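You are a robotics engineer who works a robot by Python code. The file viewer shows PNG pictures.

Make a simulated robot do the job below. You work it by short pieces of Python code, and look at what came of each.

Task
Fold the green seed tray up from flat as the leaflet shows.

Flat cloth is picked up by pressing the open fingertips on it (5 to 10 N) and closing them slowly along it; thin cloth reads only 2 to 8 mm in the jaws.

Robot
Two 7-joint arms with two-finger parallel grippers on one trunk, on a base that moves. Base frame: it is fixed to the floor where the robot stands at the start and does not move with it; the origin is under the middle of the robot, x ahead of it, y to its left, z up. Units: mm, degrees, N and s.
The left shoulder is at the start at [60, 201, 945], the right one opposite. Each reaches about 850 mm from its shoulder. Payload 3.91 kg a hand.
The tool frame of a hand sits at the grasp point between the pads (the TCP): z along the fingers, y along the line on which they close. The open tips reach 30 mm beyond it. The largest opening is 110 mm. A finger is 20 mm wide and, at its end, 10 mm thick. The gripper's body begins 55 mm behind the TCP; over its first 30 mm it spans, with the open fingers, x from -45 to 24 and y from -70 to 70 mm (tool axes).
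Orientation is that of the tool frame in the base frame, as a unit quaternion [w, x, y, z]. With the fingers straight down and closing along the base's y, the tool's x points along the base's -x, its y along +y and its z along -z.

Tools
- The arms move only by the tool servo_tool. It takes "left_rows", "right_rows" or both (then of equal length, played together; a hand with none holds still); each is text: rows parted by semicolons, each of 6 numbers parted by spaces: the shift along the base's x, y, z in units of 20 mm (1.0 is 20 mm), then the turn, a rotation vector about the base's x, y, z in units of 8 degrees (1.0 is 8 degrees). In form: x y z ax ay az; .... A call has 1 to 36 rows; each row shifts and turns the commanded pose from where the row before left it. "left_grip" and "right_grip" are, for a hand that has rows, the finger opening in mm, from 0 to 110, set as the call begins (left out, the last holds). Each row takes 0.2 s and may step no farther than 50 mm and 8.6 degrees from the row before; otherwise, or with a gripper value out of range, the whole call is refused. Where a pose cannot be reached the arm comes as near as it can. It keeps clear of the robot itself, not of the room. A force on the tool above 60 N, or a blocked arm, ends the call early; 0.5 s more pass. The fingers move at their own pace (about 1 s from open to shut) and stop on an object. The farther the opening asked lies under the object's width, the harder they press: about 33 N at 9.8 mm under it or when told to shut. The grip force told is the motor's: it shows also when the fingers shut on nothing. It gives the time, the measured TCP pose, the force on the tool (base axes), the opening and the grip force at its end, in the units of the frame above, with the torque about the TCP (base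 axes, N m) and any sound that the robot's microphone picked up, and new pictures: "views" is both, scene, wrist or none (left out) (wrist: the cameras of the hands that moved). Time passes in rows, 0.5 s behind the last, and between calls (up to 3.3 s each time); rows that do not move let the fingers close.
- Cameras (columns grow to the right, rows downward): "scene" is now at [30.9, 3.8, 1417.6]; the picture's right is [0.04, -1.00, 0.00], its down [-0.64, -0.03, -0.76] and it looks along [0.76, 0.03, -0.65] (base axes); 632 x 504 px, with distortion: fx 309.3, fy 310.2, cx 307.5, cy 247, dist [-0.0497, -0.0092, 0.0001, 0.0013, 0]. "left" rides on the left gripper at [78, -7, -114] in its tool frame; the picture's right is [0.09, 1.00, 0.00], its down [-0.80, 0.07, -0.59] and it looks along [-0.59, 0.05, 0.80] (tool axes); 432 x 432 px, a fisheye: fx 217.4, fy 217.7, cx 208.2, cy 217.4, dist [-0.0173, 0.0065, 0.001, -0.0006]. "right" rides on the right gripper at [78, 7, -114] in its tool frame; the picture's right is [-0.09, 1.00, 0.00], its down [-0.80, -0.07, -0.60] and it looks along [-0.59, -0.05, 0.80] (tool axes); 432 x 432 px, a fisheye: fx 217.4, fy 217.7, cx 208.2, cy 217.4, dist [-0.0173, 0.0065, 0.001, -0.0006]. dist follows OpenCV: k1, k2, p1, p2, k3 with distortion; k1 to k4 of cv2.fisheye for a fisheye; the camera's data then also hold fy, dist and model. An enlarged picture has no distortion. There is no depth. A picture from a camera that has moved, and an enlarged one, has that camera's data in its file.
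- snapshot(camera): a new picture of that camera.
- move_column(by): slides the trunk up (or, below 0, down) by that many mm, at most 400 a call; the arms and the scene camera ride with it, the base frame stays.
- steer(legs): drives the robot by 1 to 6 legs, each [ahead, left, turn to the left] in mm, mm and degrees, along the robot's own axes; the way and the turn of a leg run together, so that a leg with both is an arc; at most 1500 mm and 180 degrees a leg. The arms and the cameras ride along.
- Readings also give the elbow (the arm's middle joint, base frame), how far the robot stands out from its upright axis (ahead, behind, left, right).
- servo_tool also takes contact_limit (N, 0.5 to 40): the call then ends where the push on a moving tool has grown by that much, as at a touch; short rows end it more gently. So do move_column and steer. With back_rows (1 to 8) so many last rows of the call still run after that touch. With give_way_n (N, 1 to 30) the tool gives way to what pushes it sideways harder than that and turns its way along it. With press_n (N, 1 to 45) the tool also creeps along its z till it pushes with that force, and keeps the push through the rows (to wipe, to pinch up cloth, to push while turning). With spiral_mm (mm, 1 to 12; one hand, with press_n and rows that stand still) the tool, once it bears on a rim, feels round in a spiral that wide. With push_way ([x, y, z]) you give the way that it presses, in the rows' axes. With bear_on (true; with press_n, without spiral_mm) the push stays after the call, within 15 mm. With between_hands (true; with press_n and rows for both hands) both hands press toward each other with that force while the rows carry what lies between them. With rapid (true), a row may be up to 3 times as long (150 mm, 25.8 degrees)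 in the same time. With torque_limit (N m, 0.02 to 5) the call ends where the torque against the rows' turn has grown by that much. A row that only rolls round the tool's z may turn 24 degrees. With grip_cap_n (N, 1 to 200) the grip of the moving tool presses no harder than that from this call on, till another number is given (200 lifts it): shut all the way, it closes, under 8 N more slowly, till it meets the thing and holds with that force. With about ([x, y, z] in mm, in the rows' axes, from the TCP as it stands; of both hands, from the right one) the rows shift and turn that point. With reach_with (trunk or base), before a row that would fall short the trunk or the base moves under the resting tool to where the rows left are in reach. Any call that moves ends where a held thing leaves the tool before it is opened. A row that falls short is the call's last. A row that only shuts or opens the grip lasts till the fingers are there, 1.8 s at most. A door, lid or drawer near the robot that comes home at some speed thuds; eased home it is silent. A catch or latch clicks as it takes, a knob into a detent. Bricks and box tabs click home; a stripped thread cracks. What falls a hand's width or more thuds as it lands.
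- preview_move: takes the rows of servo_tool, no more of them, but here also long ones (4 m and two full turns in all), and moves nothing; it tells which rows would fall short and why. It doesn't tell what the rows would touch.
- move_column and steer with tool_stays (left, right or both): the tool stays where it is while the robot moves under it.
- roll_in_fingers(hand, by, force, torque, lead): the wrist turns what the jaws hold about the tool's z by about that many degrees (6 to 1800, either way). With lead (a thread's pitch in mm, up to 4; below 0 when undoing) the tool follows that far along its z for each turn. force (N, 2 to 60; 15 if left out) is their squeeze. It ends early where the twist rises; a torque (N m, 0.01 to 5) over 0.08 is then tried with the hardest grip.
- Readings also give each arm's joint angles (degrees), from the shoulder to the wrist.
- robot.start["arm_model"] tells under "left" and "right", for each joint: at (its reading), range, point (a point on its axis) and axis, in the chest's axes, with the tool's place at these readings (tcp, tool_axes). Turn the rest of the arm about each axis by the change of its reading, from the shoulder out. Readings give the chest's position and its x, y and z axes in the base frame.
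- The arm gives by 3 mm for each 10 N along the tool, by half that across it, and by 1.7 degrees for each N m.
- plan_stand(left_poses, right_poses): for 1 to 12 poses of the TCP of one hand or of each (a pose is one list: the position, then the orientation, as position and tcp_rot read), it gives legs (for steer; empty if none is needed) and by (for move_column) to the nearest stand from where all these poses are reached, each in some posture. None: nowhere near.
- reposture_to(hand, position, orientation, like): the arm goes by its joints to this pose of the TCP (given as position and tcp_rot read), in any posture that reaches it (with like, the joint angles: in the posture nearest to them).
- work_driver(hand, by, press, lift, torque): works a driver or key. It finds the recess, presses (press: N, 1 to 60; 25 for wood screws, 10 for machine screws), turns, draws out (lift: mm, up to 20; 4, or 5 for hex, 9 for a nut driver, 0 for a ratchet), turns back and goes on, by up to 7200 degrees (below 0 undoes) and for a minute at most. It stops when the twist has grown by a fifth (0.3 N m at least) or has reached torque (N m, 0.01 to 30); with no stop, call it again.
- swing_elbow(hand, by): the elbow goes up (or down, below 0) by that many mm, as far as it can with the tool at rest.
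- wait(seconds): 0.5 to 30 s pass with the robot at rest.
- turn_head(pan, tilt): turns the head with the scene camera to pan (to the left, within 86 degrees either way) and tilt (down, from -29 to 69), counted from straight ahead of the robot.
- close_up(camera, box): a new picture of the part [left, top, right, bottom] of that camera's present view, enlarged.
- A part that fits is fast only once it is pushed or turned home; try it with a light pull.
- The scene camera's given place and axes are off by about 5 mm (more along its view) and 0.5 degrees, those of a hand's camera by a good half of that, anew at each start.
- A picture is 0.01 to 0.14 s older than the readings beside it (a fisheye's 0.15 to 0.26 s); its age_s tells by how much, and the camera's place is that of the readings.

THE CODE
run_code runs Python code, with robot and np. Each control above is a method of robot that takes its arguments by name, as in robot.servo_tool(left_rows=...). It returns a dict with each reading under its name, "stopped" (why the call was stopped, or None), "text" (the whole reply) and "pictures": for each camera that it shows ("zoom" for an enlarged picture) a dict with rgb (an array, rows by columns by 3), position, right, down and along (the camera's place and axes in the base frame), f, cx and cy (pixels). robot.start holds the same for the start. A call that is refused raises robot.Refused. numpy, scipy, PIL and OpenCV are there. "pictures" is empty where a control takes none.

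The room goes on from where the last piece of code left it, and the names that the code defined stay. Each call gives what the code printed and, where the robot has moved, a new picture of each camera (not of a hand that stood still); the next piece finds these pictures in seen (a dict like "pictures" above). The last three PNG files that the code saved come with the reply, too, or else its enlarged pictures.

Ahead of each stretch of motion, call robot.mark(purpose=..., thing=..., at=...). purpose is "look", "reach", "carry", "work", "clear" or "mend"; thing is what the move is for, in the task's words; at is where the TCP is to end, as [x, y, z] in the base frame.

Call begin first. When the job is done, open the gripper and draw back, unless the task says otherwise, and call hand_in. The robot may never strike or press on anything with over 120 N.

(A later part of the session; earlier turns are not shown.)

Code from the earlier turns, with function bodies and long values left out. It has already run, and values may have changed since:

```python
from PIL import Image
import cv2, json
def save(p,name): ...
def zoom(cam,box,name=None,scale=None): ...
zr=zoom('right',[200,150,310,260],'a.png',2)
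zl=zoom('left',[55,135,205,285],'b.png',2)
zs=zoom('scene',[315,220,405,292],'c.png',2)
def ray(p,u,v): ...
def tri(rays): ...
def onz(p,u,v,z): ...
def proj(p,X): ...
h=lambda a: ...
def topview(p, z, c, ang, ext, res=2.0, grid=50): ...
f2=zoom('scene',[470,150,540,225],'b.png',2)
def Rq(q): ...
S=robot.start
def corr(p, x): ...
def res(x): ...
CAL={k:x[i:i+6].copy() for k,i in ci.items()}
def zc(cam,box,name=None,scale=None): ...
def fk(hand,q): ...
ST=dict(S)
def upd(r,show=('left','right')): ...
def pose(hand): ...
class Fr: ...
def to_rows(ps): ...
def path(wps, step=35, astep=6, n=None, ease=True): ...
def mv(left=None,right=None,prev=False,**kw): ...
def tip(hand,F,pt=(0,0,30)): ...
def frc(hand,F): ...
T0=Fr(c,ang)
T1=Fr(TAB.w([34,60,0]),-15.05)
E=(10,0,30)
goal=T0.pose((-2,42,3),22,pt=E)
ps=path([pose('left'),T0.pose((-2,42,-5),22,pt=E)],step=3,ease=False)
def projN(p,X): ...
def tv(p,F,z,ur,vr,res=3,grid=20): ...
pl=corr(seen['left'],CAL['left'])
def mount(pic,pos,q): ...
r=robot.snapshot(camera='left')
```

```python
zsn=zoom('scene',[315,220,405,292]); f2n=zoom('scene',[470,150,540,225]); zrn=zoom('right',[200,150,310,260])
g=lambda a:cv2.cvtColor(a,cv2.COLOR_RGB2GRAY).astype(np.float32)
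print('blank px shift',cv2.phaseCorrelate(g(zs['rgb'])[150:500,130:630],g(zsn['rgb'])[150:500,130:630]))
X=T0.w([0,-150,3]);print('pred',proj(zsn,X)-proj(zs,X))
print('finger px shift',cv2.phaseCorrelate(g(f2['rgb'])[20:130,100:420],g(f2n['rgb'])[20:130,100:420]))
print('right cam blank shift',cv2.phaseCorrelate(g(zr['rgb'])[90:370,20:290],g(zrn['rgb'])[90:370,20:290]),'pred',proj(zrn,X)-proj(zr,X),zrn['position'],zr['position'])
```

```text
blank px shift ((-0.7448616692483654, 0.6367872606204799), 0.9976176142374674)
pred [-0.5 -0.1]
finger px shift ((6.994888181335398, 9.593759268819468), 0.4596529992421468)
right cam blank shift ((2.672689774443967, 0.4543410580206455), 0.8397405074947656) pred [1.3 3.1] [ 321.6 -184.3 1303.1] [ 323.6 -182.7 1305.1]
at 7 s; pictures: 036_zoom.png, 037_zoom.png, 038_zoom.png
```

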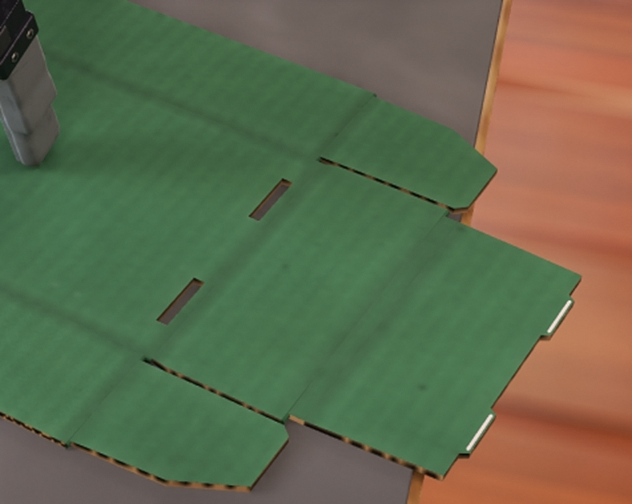

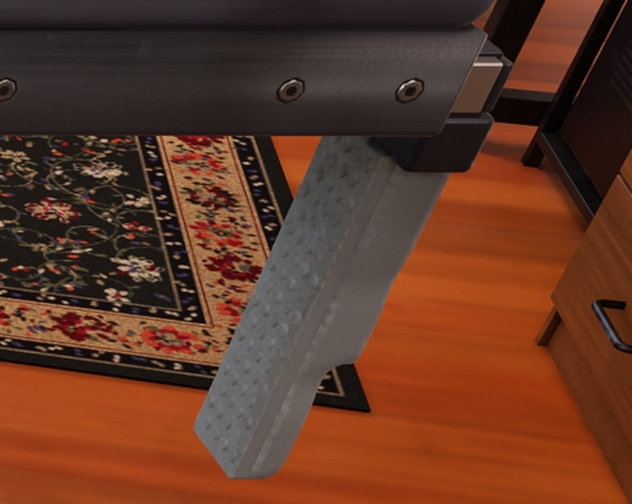

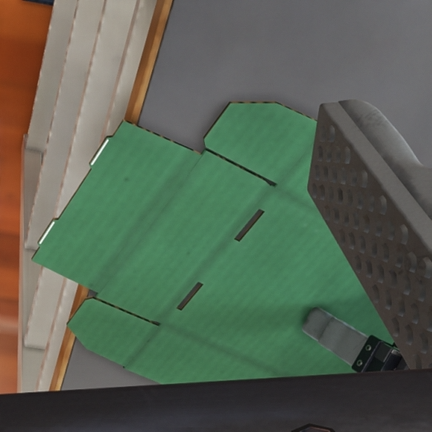

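```python
goal=T1.pose((0,42.7,4.6),0,pt=E)
robot.mark(purpose='carry',thing='flat green seed tray, to the table corner',at=list(goal[0]))
# keep the fingers' contact edge on a level line
p0,r0=pose('left')
pe=path([(p0+r0.apply(E),r0),(goal[0]+goal[1].apply(E),goal[1])],step=20)
ps=[(p-r.apply(E),r) for p,r in pe]
mv(left=ps,press_n=10,push_way=[0,0,-1],bear_on=True)
print(tip('left',T1,E),frc('left',T1))
```

```text
t 10.2 stopped: None ["left joints allow a turn about the tool's z of: [220.0, -190.0]"]
  left [499.9, -16.8, 893.0] F [3.6, 1.9, 10.9] T [0.01, -0.16, 0.11] w 96.0 0.0
  right [400.9, -190.4, 1190.8] F [1.0, -0.2, -0.1] T [0.0, 0.01, 0.0] w 110.1 0.1
[ 2.1 43.4  4.1] [ 3.   2.8 10.9]
at 10 s; pictures: scene, left
```

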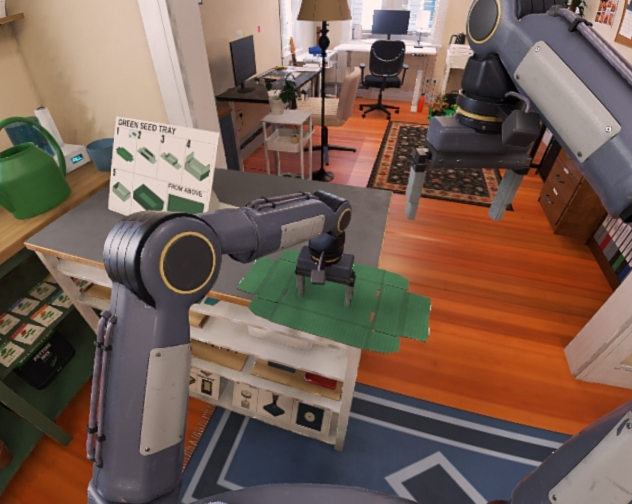

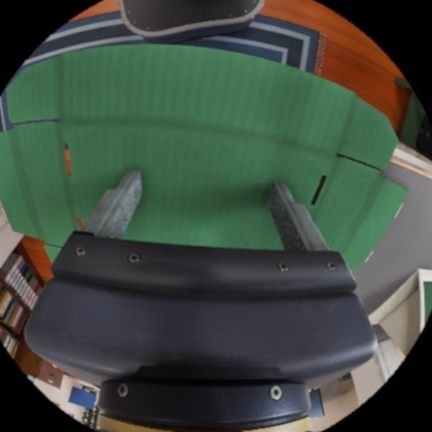

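```python
p=zc('scene',[225,215,445,375],'a.png',2)
Image.fromarray(tv(p,T1,3.5,(-140,140),(-240,240))).save('b.png')
pr=zc('right',[110,60,330,280])
Image.fromarray(tv(pr,T1,3.5,(-140,140),(-240,240))).save('c.png')
```

```text
at 10 s; pictures: a.png, b.png, c.png
```

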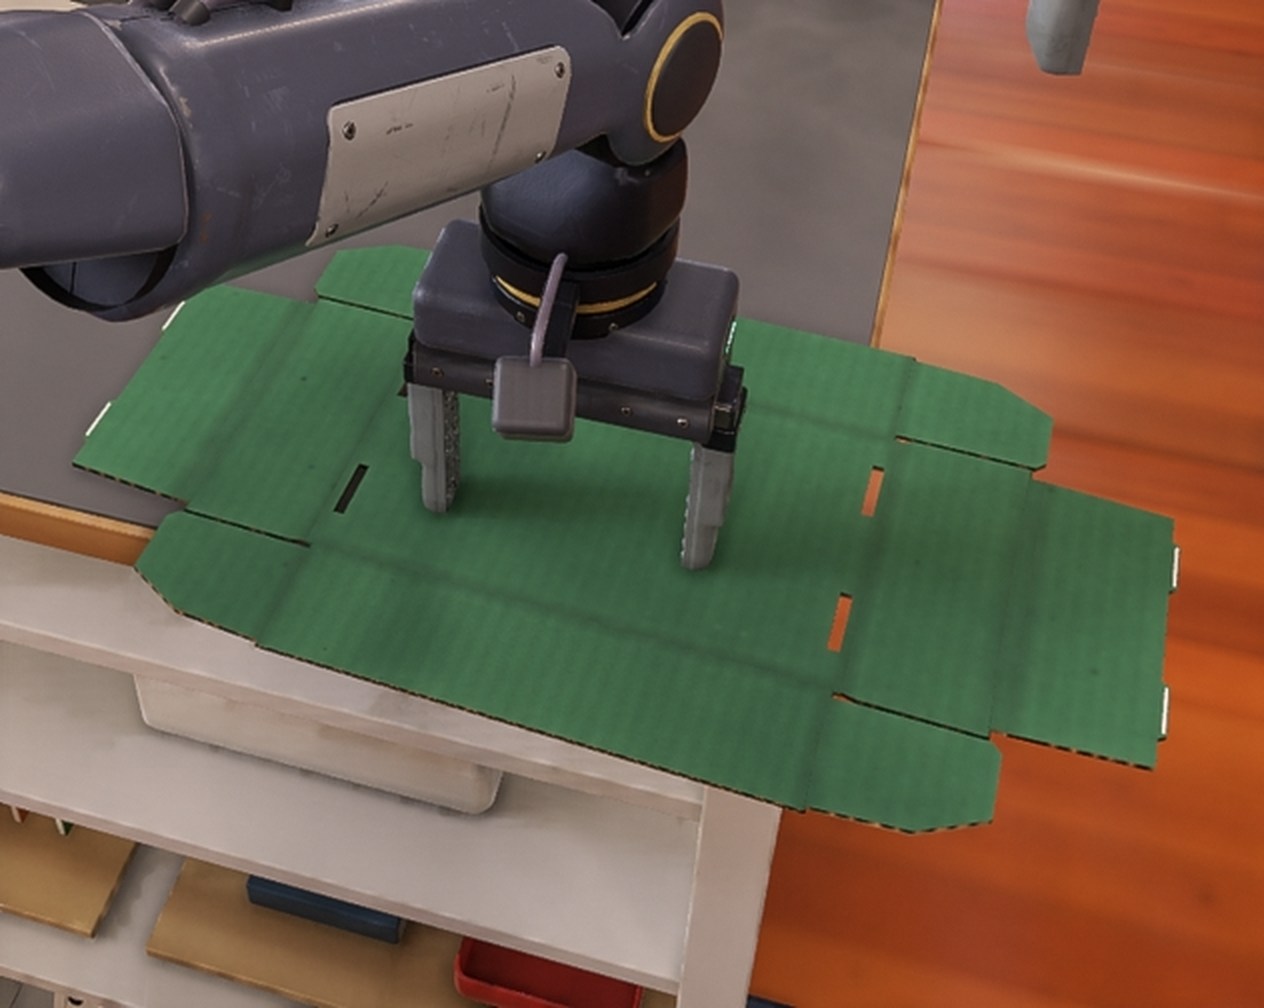

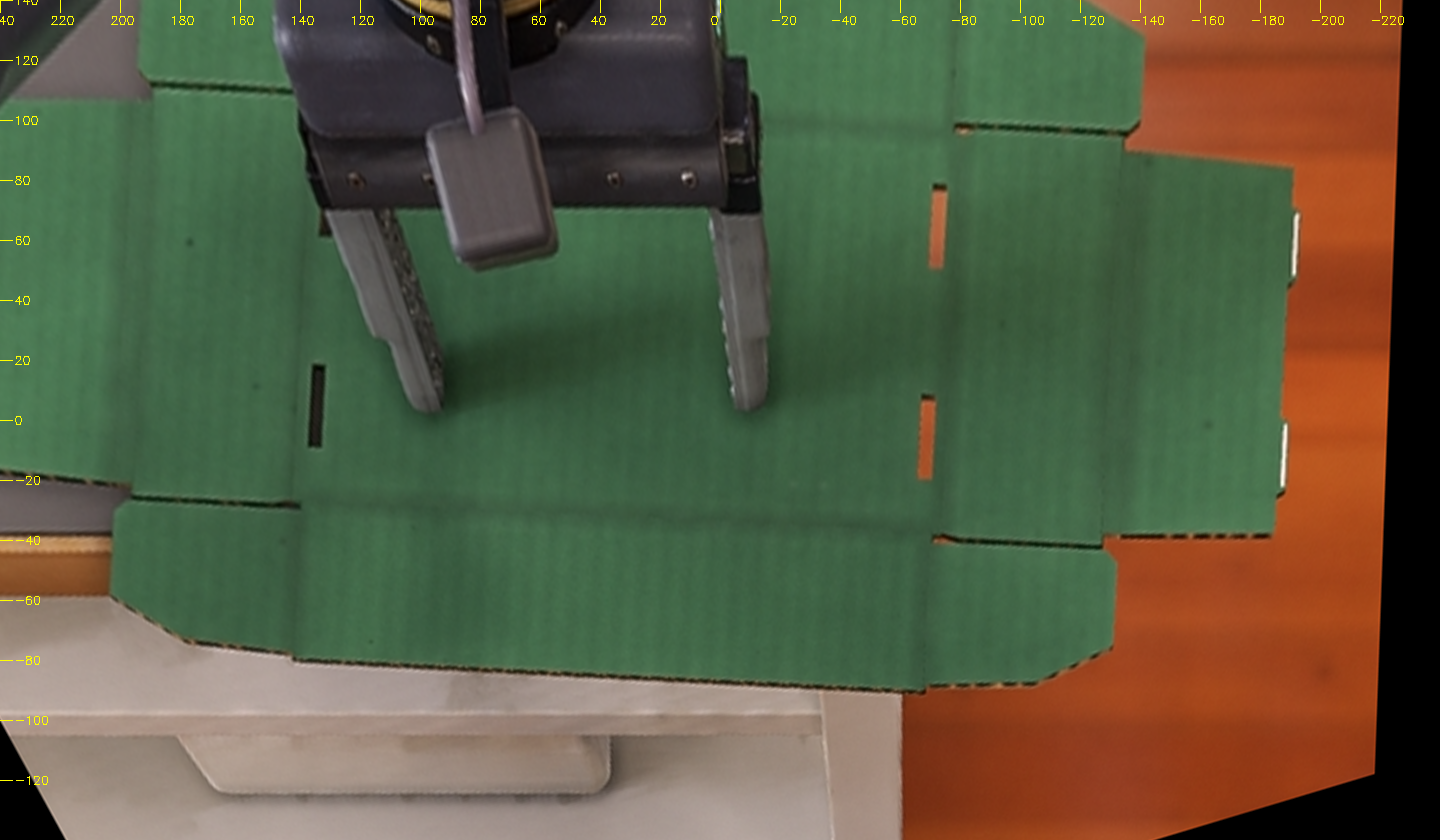

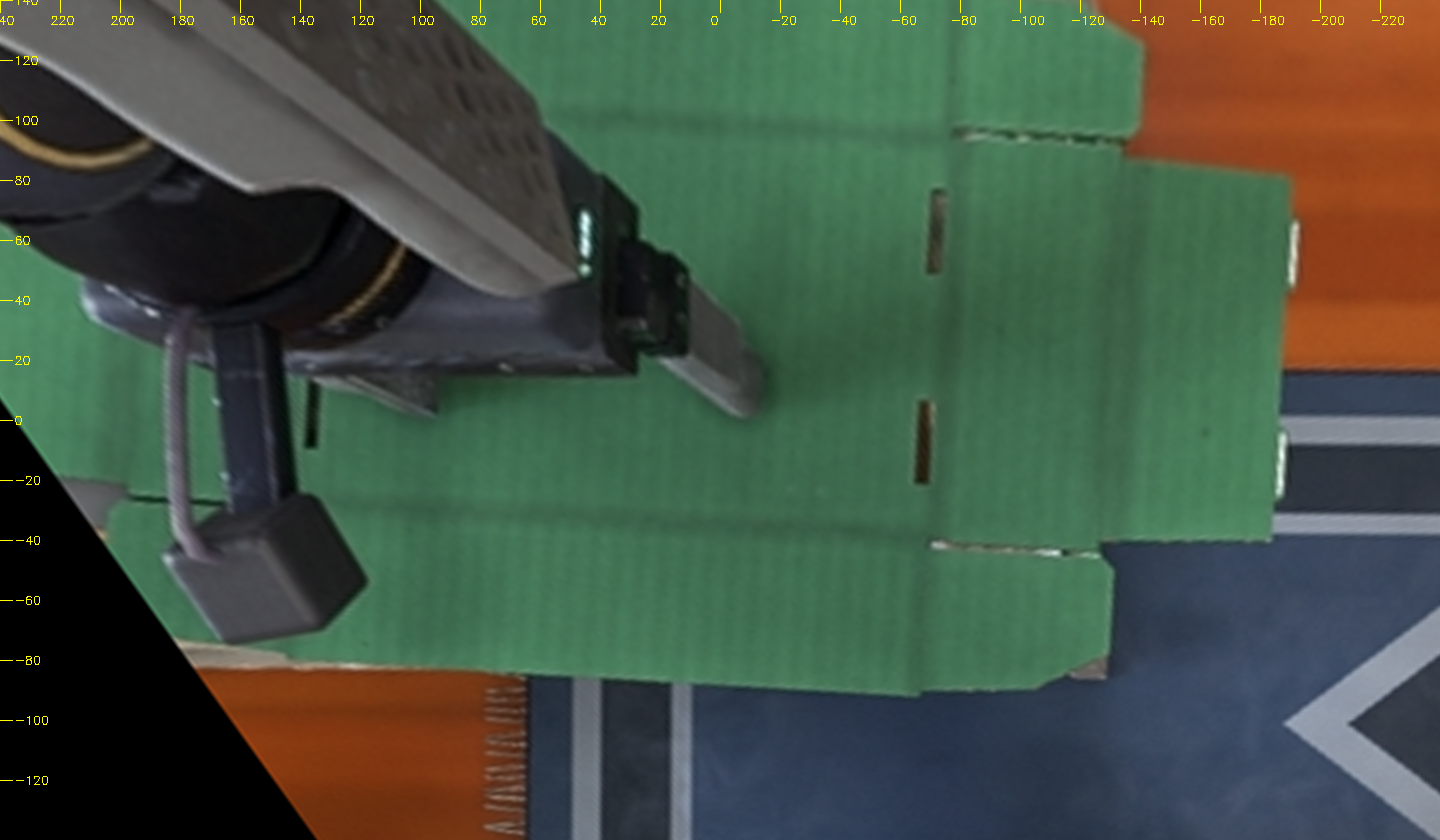

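```python
Tn=Fr(T1.w([34,31.7,0]),-15.05-3.3)
g0=Tn.pose((8,42,4.5))
robot.mark(purpose='mend',thing='floor of the green seed tray',at=list(g0[0]))
p0,r0=pose('left')
ps=path([(p0,r0),(p0*0.9+g0[0]*0.1+[0,0,7],r0),(p0*0.1+g0[0]*0.9+[0,0,7],g0[1]),Tn.pose((8,42,5))],n=6)
mv(left=ps)
print(tip('left',Tn))
upd(robot.servo_tool(left_rows=';'.join(['0 0 0 0 0 0']*4),press_n=12,push_way=[0,0,-1],bear_on=True))
print(tip('left',Tn))
```

```text
t 11.7 stopped: None ["left joints allow a turn about the tool's z of: [200.0, -190.0]"]
  left [533.8, 2.5, 892.4] F [-3.0, 0.0, 7.3] T [0.09, 0.03, 0.04] w 96.0 0.0
  right [400.3, -191.3, 1190.8] F [0.5, -0.9, 0.0] T [-0.01, 0.03, 0.0] w 110.1 0.0
[ 3.4 39.3  3.4]
t 12.7 stopped: None ["left joints allow a turn about the tool's z of: [210.0, -190.0]"]
  left [534.0, 2.5, 892.2] F [-4.7, 0.8, 11.1] T [0.25, -0.03, 0.07] w 96.0 0.0
  right [400.8, -191.2, 1190.3] F [0.0, 0.3, -0.1] T [0.01, -0.02, -0.02] w 110.1 0.0
[ 3.6 39.5  3.2]
at 13 s; pictures: scene, left
```

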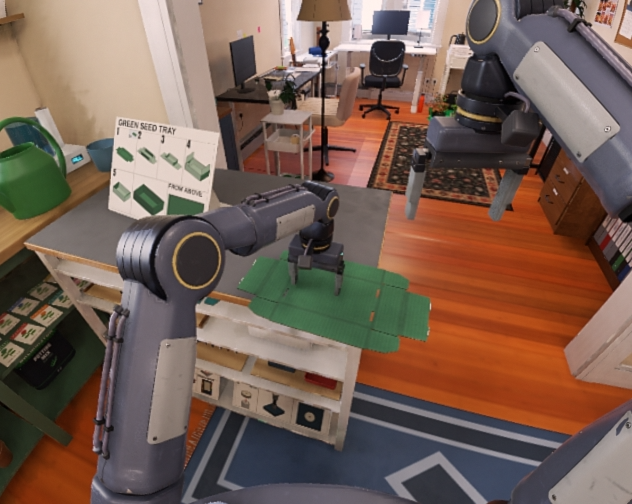

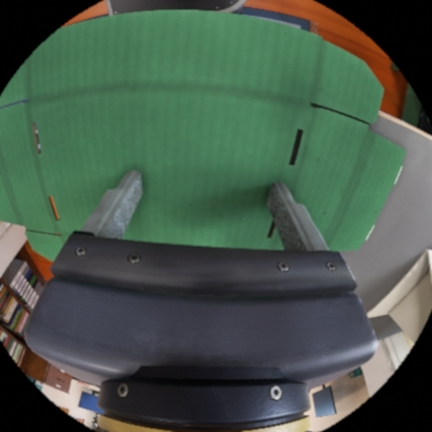

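```python
p=zc('scene',[225,215,445,375])
Image.fromarray(tv(p,Tn,3.5,(-140,140),(-240,240))).save('b.png')
```

```text
at 13 s; pictures: b.png
```

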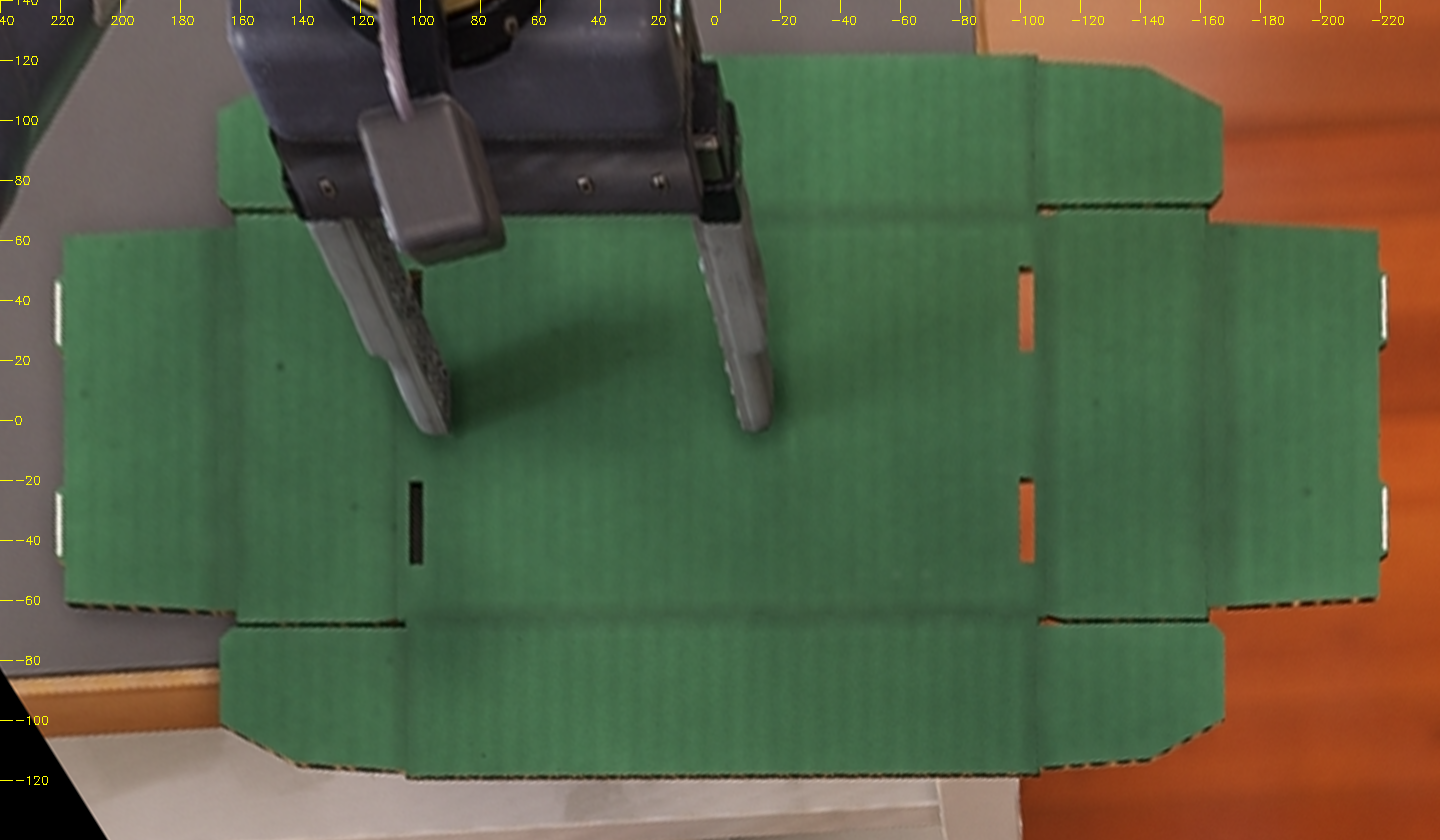

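```python
Tn=Fr(Tn.w([1.2,-0.3,0]),Tn.ang+0.15)
p0,r0=pose('left')
g=(T1.w(Tn.l(p0)+[-2.5,-2,0]),T1.R*Tn.R.inv()*r0)
robot.mark(purpose='carry',thing='flat green seed tray, to the table corner',at=list(g[0]))
ps=path([(p0,r0),g],n=7)
mv(left=ps,press_n=18,push_way=[0,0,-1],bear_on=True)
print(tip('left',T1))
EF=(-10,0,30)  # leading tip edge when pushing away from the robot
g=T1.pose((-122,-70,-20),35,pt=EF)
robot.mark(purpose='reach',thing='near long wall of the tray',at=list(g[0]))
ps=path([pose('right'),T1.pose((-135,-85,50),32,pt=EF),g])
mv(right=ps,right_grip=0)
CR=g
print(tip('right',T1,EF))
p=zc('scene',[235,225,465,395],'a.png',2)
Image.fromarray(tv(p,T1,3.5,(-140,140),(-240,240))).save('b.png')
```

```text
t 14.5 stopped: None ["left joints allow a turn about the tool's z of: [220.0, -190.0]"]
  left [493.2, -16.6, 892.9] F [7.1, 3.2, 16.9] T [0.16, -0.19, -0.07] w 96.0 0.1
  right [401.0, -190.2, 1190.7] F [0.6, -0.1, 0.3] T [-0.02, 0.01, 0.01] w 110.1 0.1
[ 5.9 41.8  3.9]
t 18.5 stopped: None ["right joints allow a turn about the tool's z of: [50.0, -300.0]"]
  left [492.0, -16.7, 891.8] F [4.9, 1.8, 18.7] T [0.21, -0.18, -0.05] w 96.0 0.1
  right [317.3, -84.7, 857.0] F [-0.1, 0.0, -0.5] T [0.03, -0.03, -0.01] w 0.0 17.0
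[-121.   -69.7  -20.8]
at 19 s; pictures: scene, right, left, a.png, b.png
```

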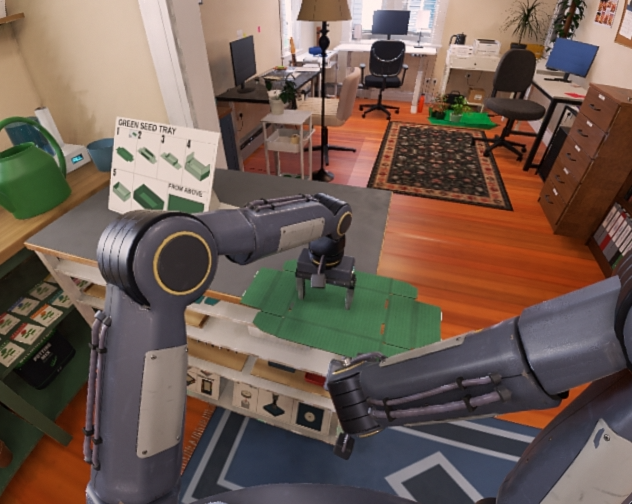

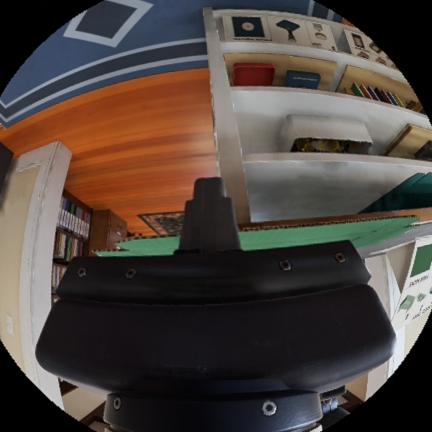

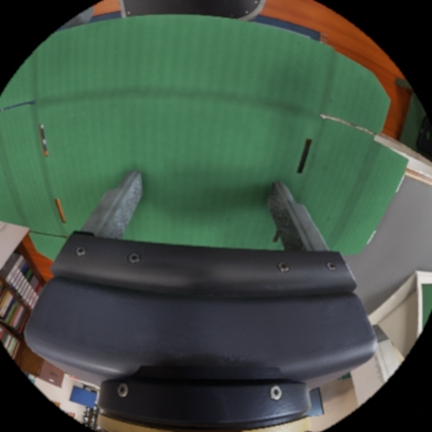

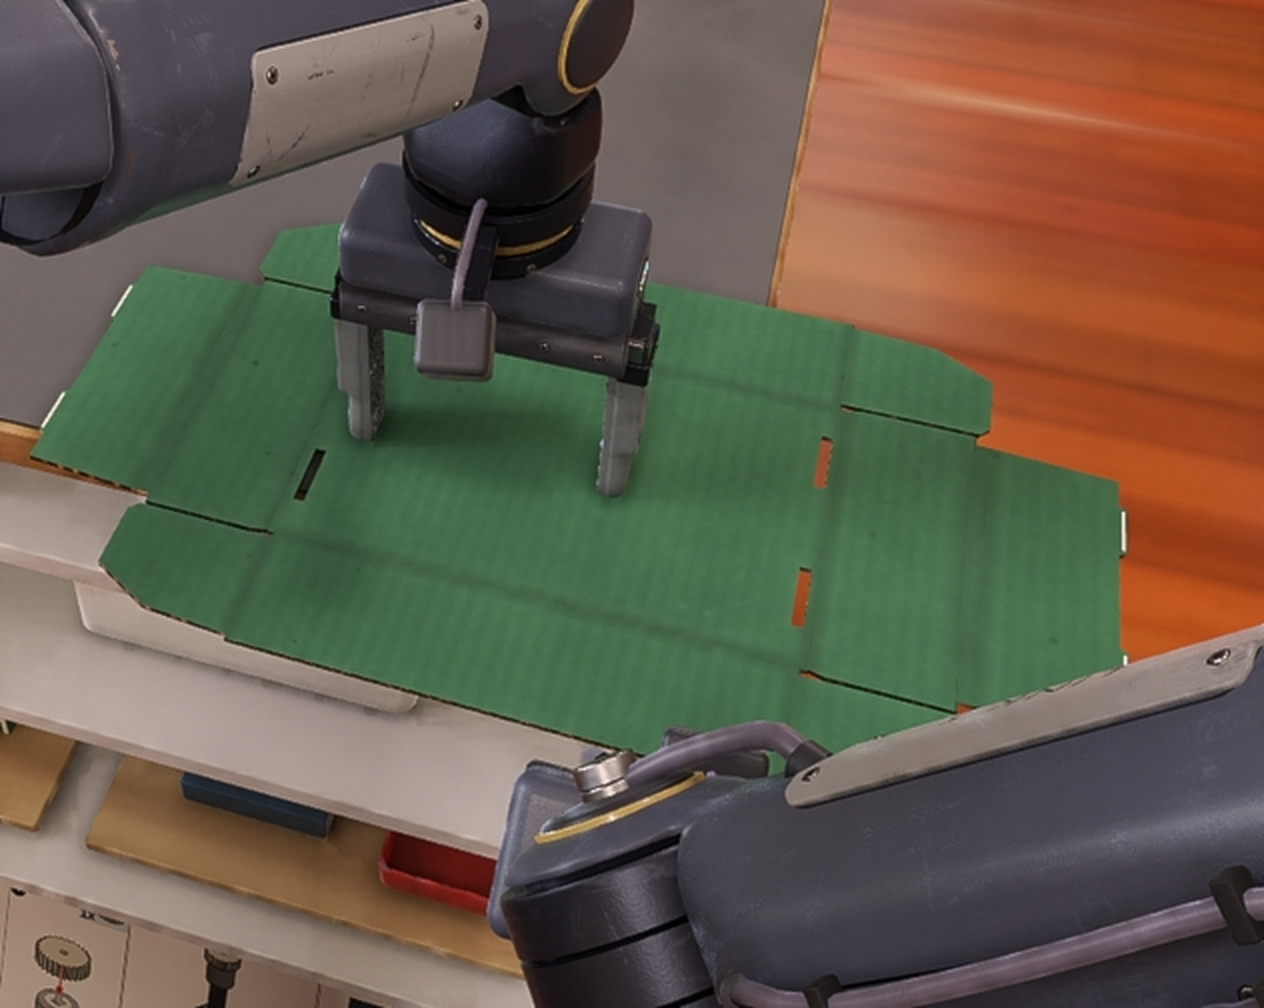

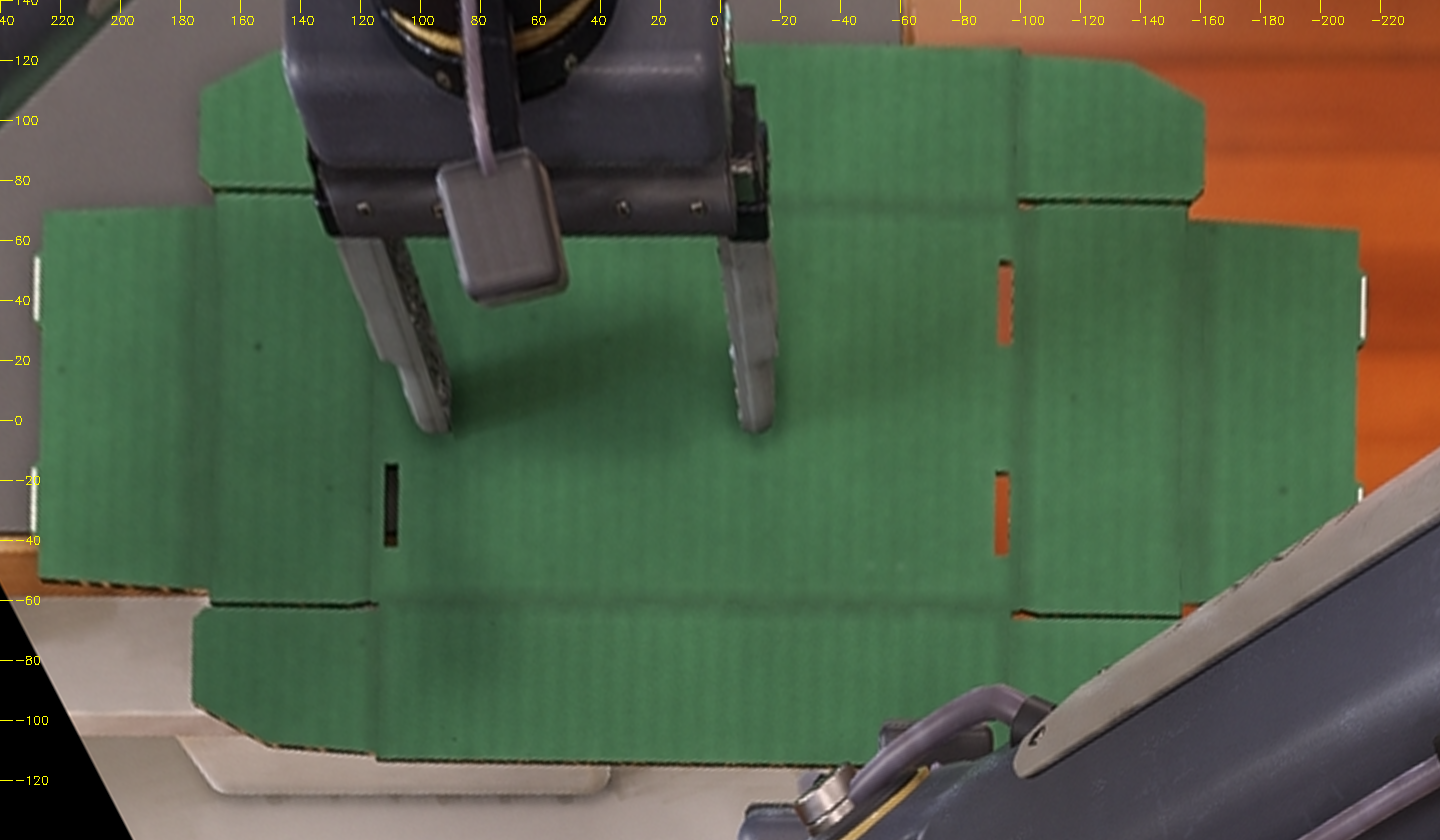

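```python
T2=Fr(T1.w([5.5,7.2,0]),T1.ang-0.9)
def wallpt(th,r,side=-1,off=1.5):
    t=np.radians(th);return np.array([side*(67+r*np.cos(t)+off*np.sin(t)),0,2+r*np.sin(t)-off*np.cos(t)])
def nearpose(th,v=-70):
    if th<55: q=wallpt(th,54)+14*np.array([np.sin(np.radians(35)),0,-np.cos(np.radians(35))])
    else: q=wallpt(th,40)
    return T2.pose(q+[0,v,0],35,pt=EF)
robot.mark(purpose='work',thing='near long wall of the tray',at=list(nearpose(115)[0]))
ps=path([CR]+[nearpose(t) for t in (0,15,30,45,60,75,90)],step=10)
mv(right=ps);CR=ps[-1]
print(tip('right',T2,EF),frc('right',T2),frc('left',T2))
zoom('left',[0,0,300,300],'a.png',2);
```

```text
t 21.6 stopped: None ["right joints allow a turn about the tool's z of: [70.0, -270.0]"]
  left [492.4, -16.3, 893.5] F [5.5, -0.1, 18.1] T [0.18, -0.14, 0.24] w 96.0 0.1
  right [374.9, -90.8, 919.9] F [-5.0, 1.6, -0.9] T [0.06, 0.11, 0.02] w 0.0 16.9
[-68.2 -69.2  42. ] [-5.2  0.2 -0.9] [ 5.3  1.4 18.1]
at 22 s; pictures: scene, right, a.png
```

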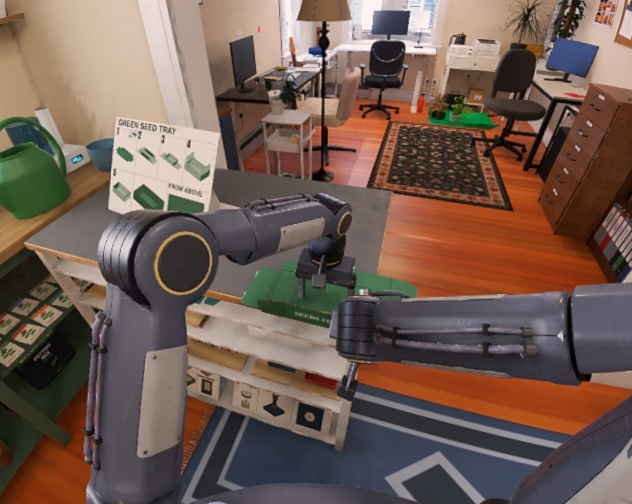

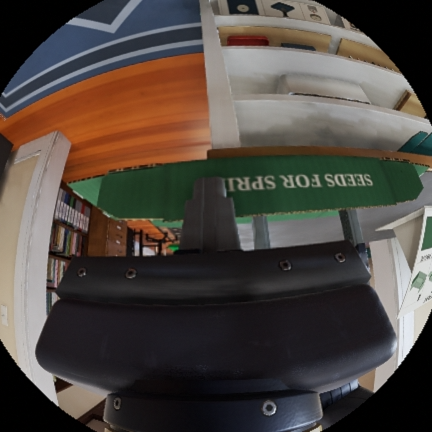

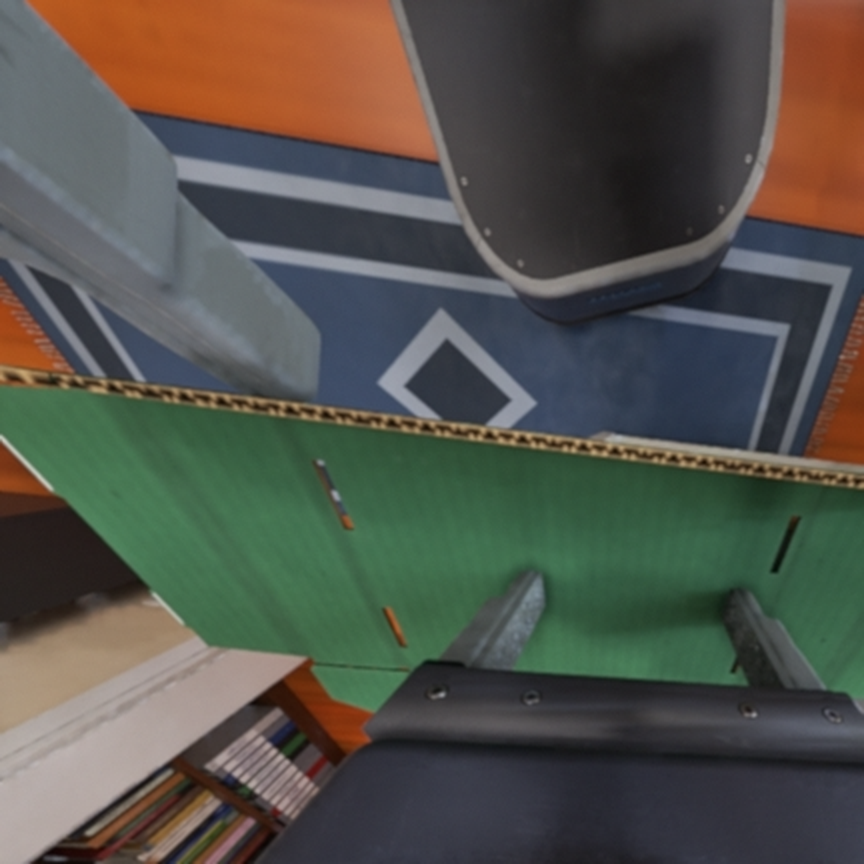

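```python
def snap(cam): return corr(robot.snapshot(camera=cam)['pictures'][cam],CAL[cam])
pl=snap('left')
Image.fromarray(tv(pl,T2,3.5,(-110,130),(-240,240))).save('b.png')
p=zc('scene',[230,245,380,355],'a.png',2)
```

```text
at 22 s; pictures: b.png, a.png
```

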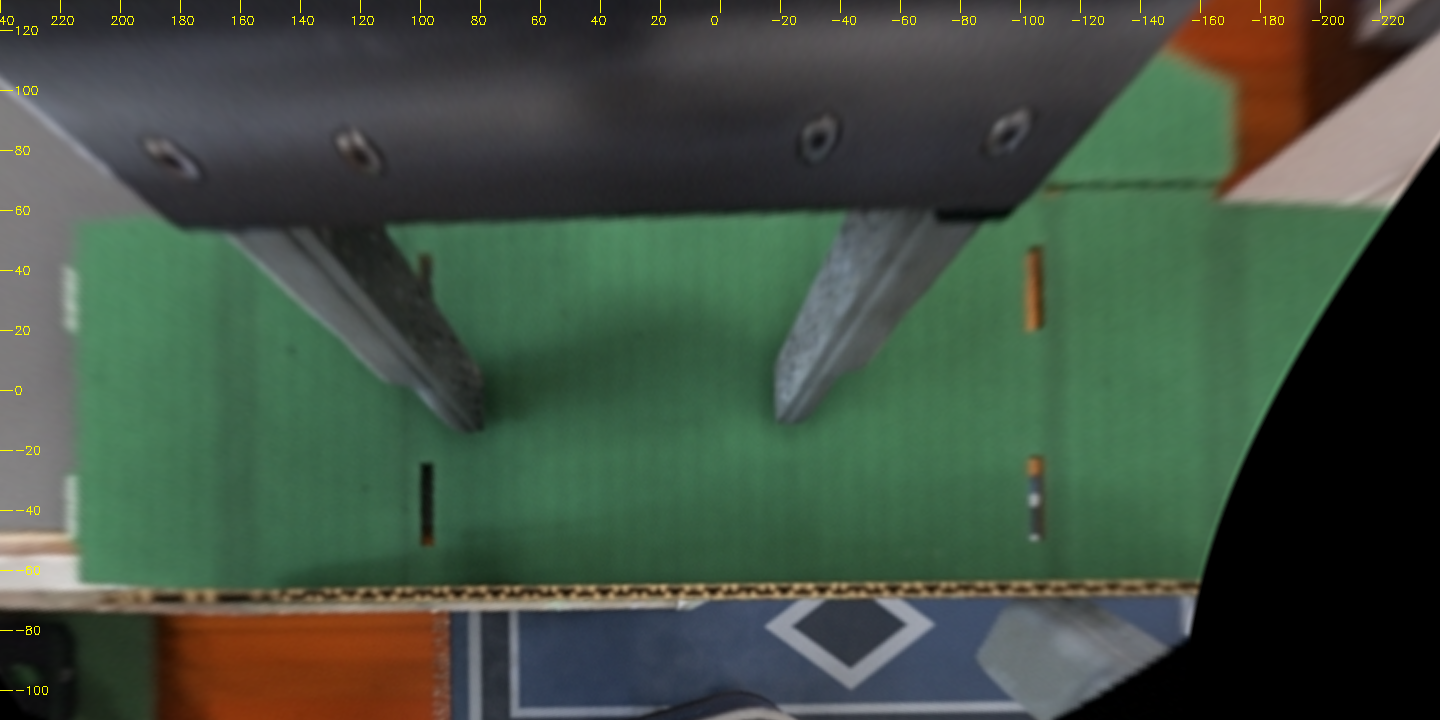

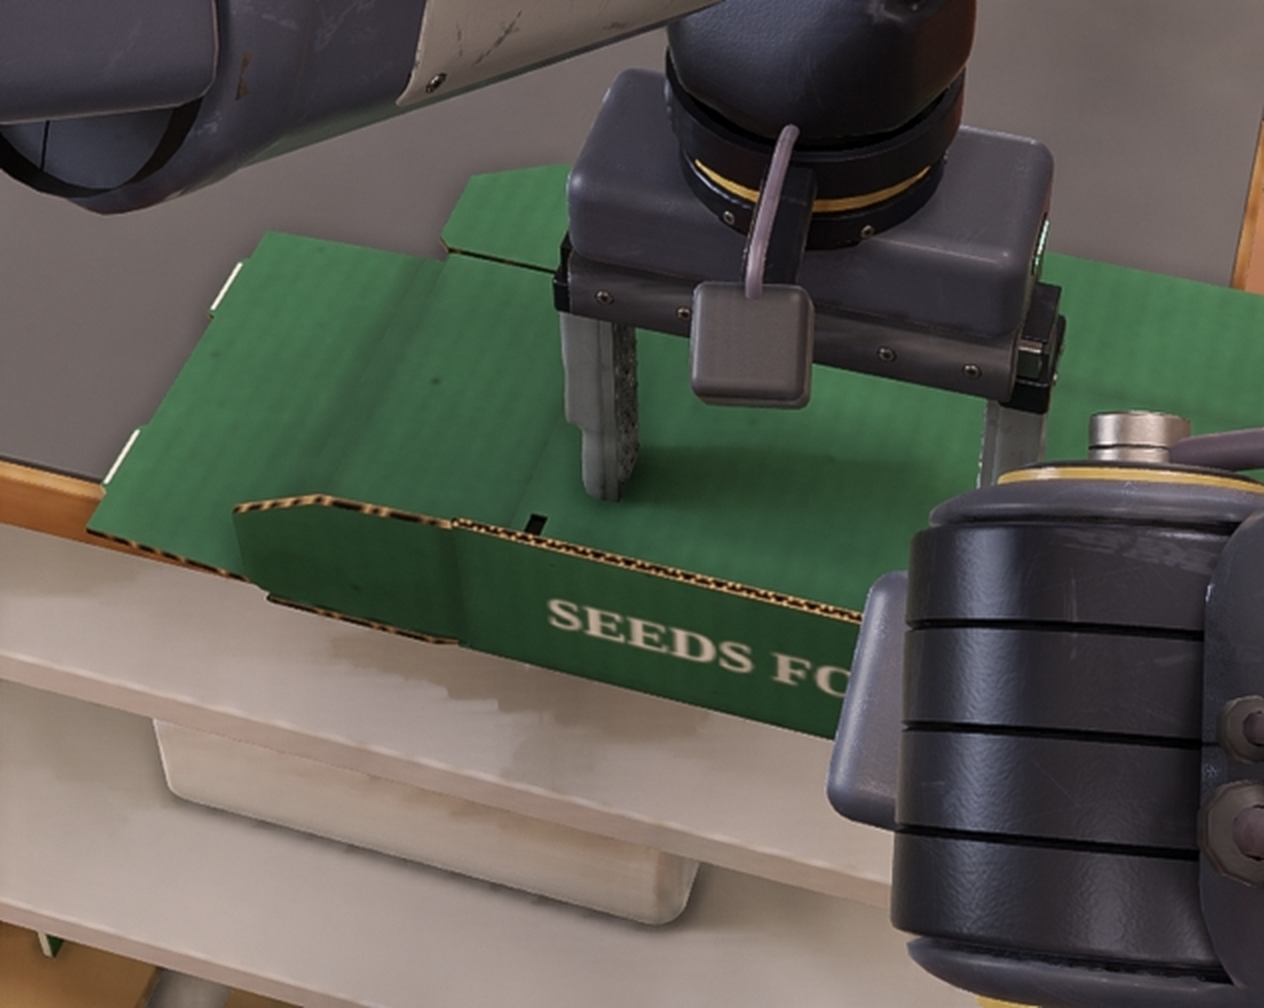

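```python
Aleft=np.array([[0.09,0.996,0],[-0.8,0.071,-0.596],[-0.593,0.055,0.803]])
CAL['left'][:3]+=Aleft@np.array([-2,3.2,0])
T2=Fr(T2.c,T2.ang+0.3)
ps=path([CR]+[nearpose(t) for t in (100,108,116)],n=5)
mv(right=ps,contact_limit=6);CR=ps[-1]
print(tip('right',T2,EF),frc('right',T2),frc('left',T2))
def wallang(p,F,side=-1,v=0):
    return [(t,projN(p,F.w(wallpt(t,54,side,0)+[0,v,0])).round(0)) for t in range(60,135,10)]
def overlay(p,lines,name,scale=2):
    im=cv2.resize(p['rgb'],None,fx=scale,fy=scale,interpolation=cv2.INTER_CUBIC)
    for lab,P in lines:
        uv=((projN(p,np.array(P))+.5)*scale).astype(np.int32)
        cv2.polylines(im,[uv],False,(255,60,60),1,cv2.LINE_AA)
        if lab: cv2.putText(im,str(lab),tuple(int(a) for a in uv[-1]),0,0.4,(255,255,0))
    Image.fromarray(im).save(name)
wl=lambda F,side,v0,v1:[(t,[F.w(wallpt(t,54,side,0)+[0,v,0]) for v in np.linspace(v0,v1,4)]) for t in range(50,135,10)]
overlay(zc('left',[60,10,320,270]),wl(T2,-1,20,35),'a.png')
if not ST['stopped']:
    ps=path([CR]+[nearpose(t) for t in (105,92,80)],n=4)
    mv(right=ps);CR=ps[-1]
    print(tip('right',T2,EF),frc('right',T2),frc('left',T2))
    overlay(zc('left',[60,10,320,270]),wl(T2,-1,20,35),'b.png')
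```

```text
t 23.0 stopped: None ["right joints allow a turn about the tool's z of: [70.0, -270.0]"]
  left [492.3, -16.3, 893.5] F [6.7, 0.5, 17.3] T [0.21, -0.16, 0.25] w 96.0 0.1
  right [391.0, -95.7, 916.6] F [-4.4, -0.4, 1.6] T [-0.02, 0.05, -0.06] w 0.0 16.8
[-51.7 -69.3  38.8] [-4.1 -1.6  1.6] [ 6.3  2.3 17.3]
t 24.1 stopped: None ["right joints allow a turn about the tool's z of: [70.0, -270.0]"]
  left [492.3, -16.3, 893.5] F [5.9, -0.2, 17.8] T [0.18, -0.2, 0.25] w 96.0 0.1
  right [370.6, -89.6, 918.3] F [-1.5, 1.6, -1.3] T [0.0, 0.02, 0.0] w 0.0 16.9
[-73.  -68.9  40.5] [-1.9  1.1 -1.3] [ 5.7  1.4 17.8]
at 24 s; pictures: scene, right, a.png, b.png
```

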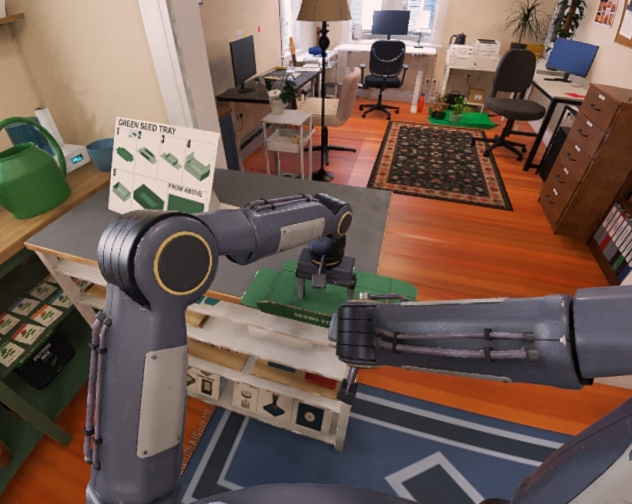

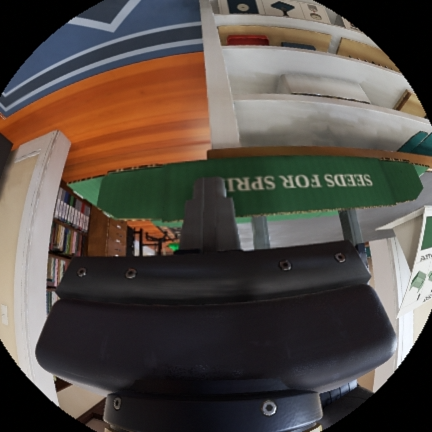

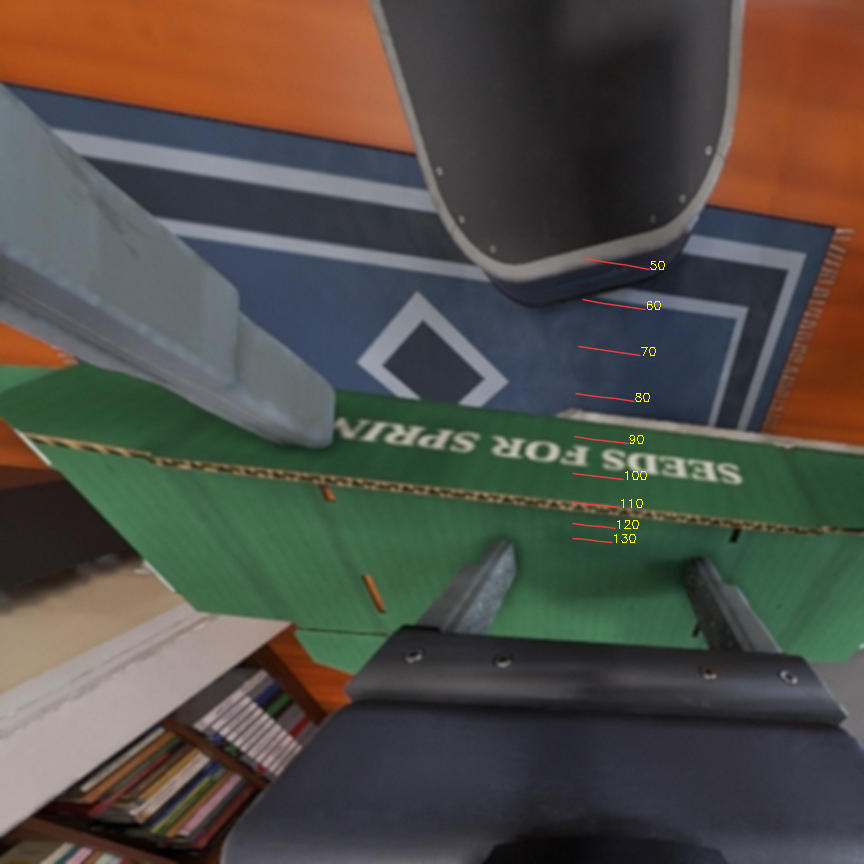

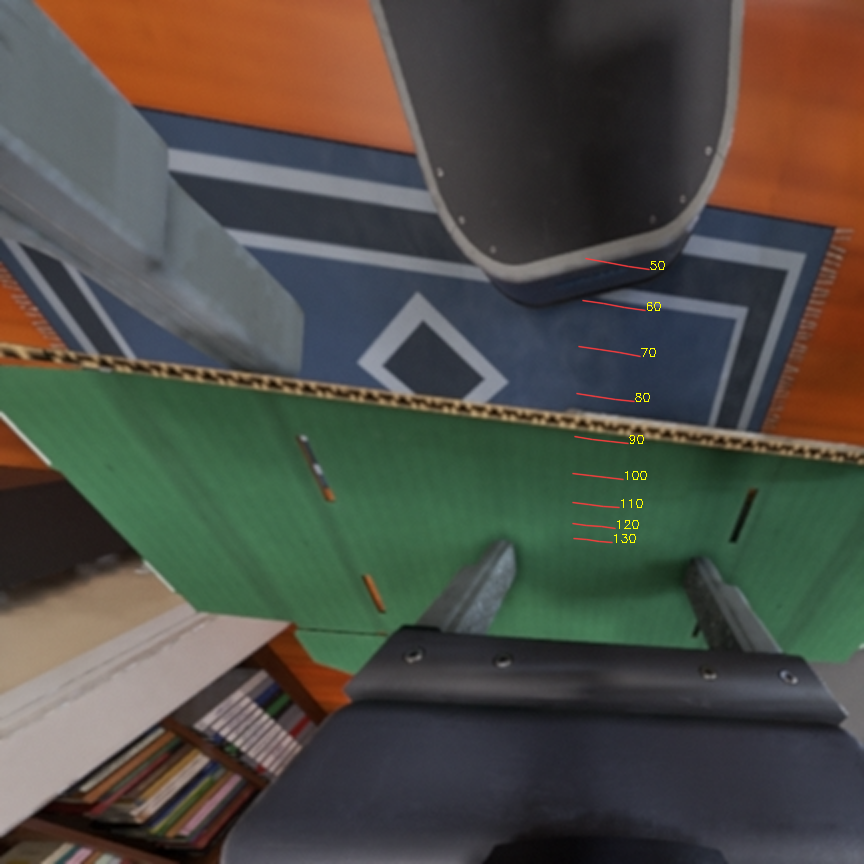

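```python
r=upd(robot.wait(seconds=1.0));print(r['text']);print(frc('right',T2))
```

```text
t 25.1 stopped: None []
  left [492.3, -16.3, 893.5] F [5.9, 0.0, 17.4] T [0.18, -0.14, 0.26] w 96.0 0.1
  right [370.6, -89.6, 918.3] F [-2.4, -0.5, -0.7] T [0.0, 0.06, 0.0] w 0.0 17.1
time: 25.1
left_position: [492.3, -16.3, 893.5]
left_tcp_rot: [0.003, 0.126, 0.992, 0.0]
left_ft_force: [5.9, 0.0, 17.4]
left_mean force: [5.64, 0.46, 17.45]
left_still pressing with: 18
left_ft_torque: [0.18, -0.14, 0.26]
left_gripper_width: 96.0
left_gripper_force: 0.1
left_joint angles: [-29.5, 48.7, -0.4, 73.4, -17.8, 69.5, 22.8]
left_elbow: [280.0, 158.6, 1198.3]
right_position: [370.6, -89.6, 918.3]
right_tcp_rot: [0.299, 0.131, 0.944, -0.041]
right_ft_force: [-2.4, -0.5, -0.7]
right_mean force: [-2.23, 0.49, -0.41]
right_ft_torque: [0.0, 0.06, 0.0]
right_gripper_width: 0.0
right_gripper_force: 17.1
right_joint angles: [-30.9, 16.4, 10.0, 126.8, -66.3, 51.1, 100.6]
right_elbow: [143.2, -265.4, 1265.6]
trunk travel left (down, up): [-389.0, 201.0]
robot x, y, heading: [-0.1, 2.2, -0.1]
stands out: [544.0, 292.0, 296.0, 343.0]
chest position: [-17.8, -1.2, 949.1]
chest axes: [[0.9998, 0.0, 0.0187], [0.0, 1.0, 0.0003], [-0.0187, -0.0003, 0.9998]]
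head pan, tilt: [2.5, 41.3]
[-2.2 -1.1 -0.7]
at 25 s; pictures: scene
```

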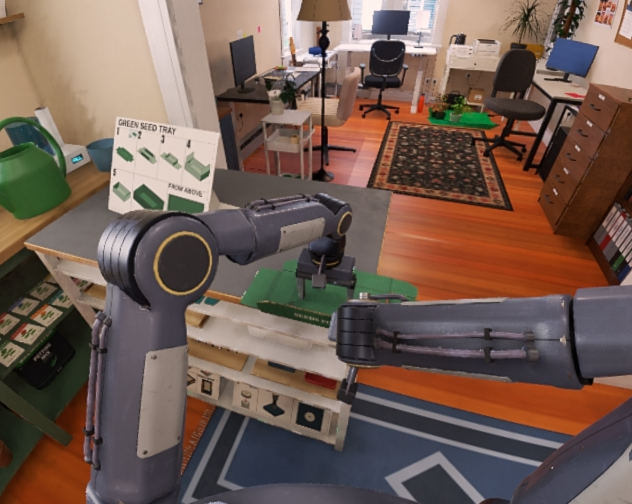

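```python
robot.mark(purpose='work',thing='near long wall of the tray',at=list(nearpose(142)[0]))
ps=path([CR]+[nearpose(t) for t in (95,110,125,142)],n=9)
mv(right=ps,contact_limit=7);CR=ps[-1]
print(tip('right',T2,EF),frc('right',T2),frc('left',T2))
wl=lambda F,side,v0,v1:[(t,[F.w(wallpt(t,54,side,0)+[0,v,0]) for v in np.linspace(v0,v1,4)]) for t in range(50,165,10)]
overlay(zc('scene',[230,255,350,345]),wl(T2,-1,100,106),'a.png')
if not ST['stopped']:
    ps=path([CR]+[nearpose(t) for t in (125,105,85,65)],n=6)
    mv(right=ps);CR=ps[-1]
    print(tip('right',T2,EF),frc('right',T2),frc('left',T2))
    overlay(zc('left',[60,10,320,270]),wl(T2,-1,20,35),'b.png')
```

```text
t 27.8 stopped: stopped in row 9 (right hand): the force on the tool changed by as much as was asked; the commanded pose now lies on the row's line, as far along as the tool got ["right joints allow a turn about the tool's z of: [70.0, -270.0]", "stopped in row 9 (right hand): the force on the tool changed by as much as was asked; the commanded pose now lies on the row's line, as far along as the tool got"]
  left [492.2, -16.4, 893.5] F [5.3, -0.5, 17.6] T [0.19, -0.19, 0.25] w 96.0 0.1
  right [403.4, -99.9, 910.2] F [-3.6, 1.1, 2.3] T [0.01, 0.02, 0.03] w 0.0 16.4
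[-38.6 -69.8  32.5] [-3.8  0.1  2.3] [ 5.2  0.9 17.6]
at 28 s; pictures: scene, right, a.png
```

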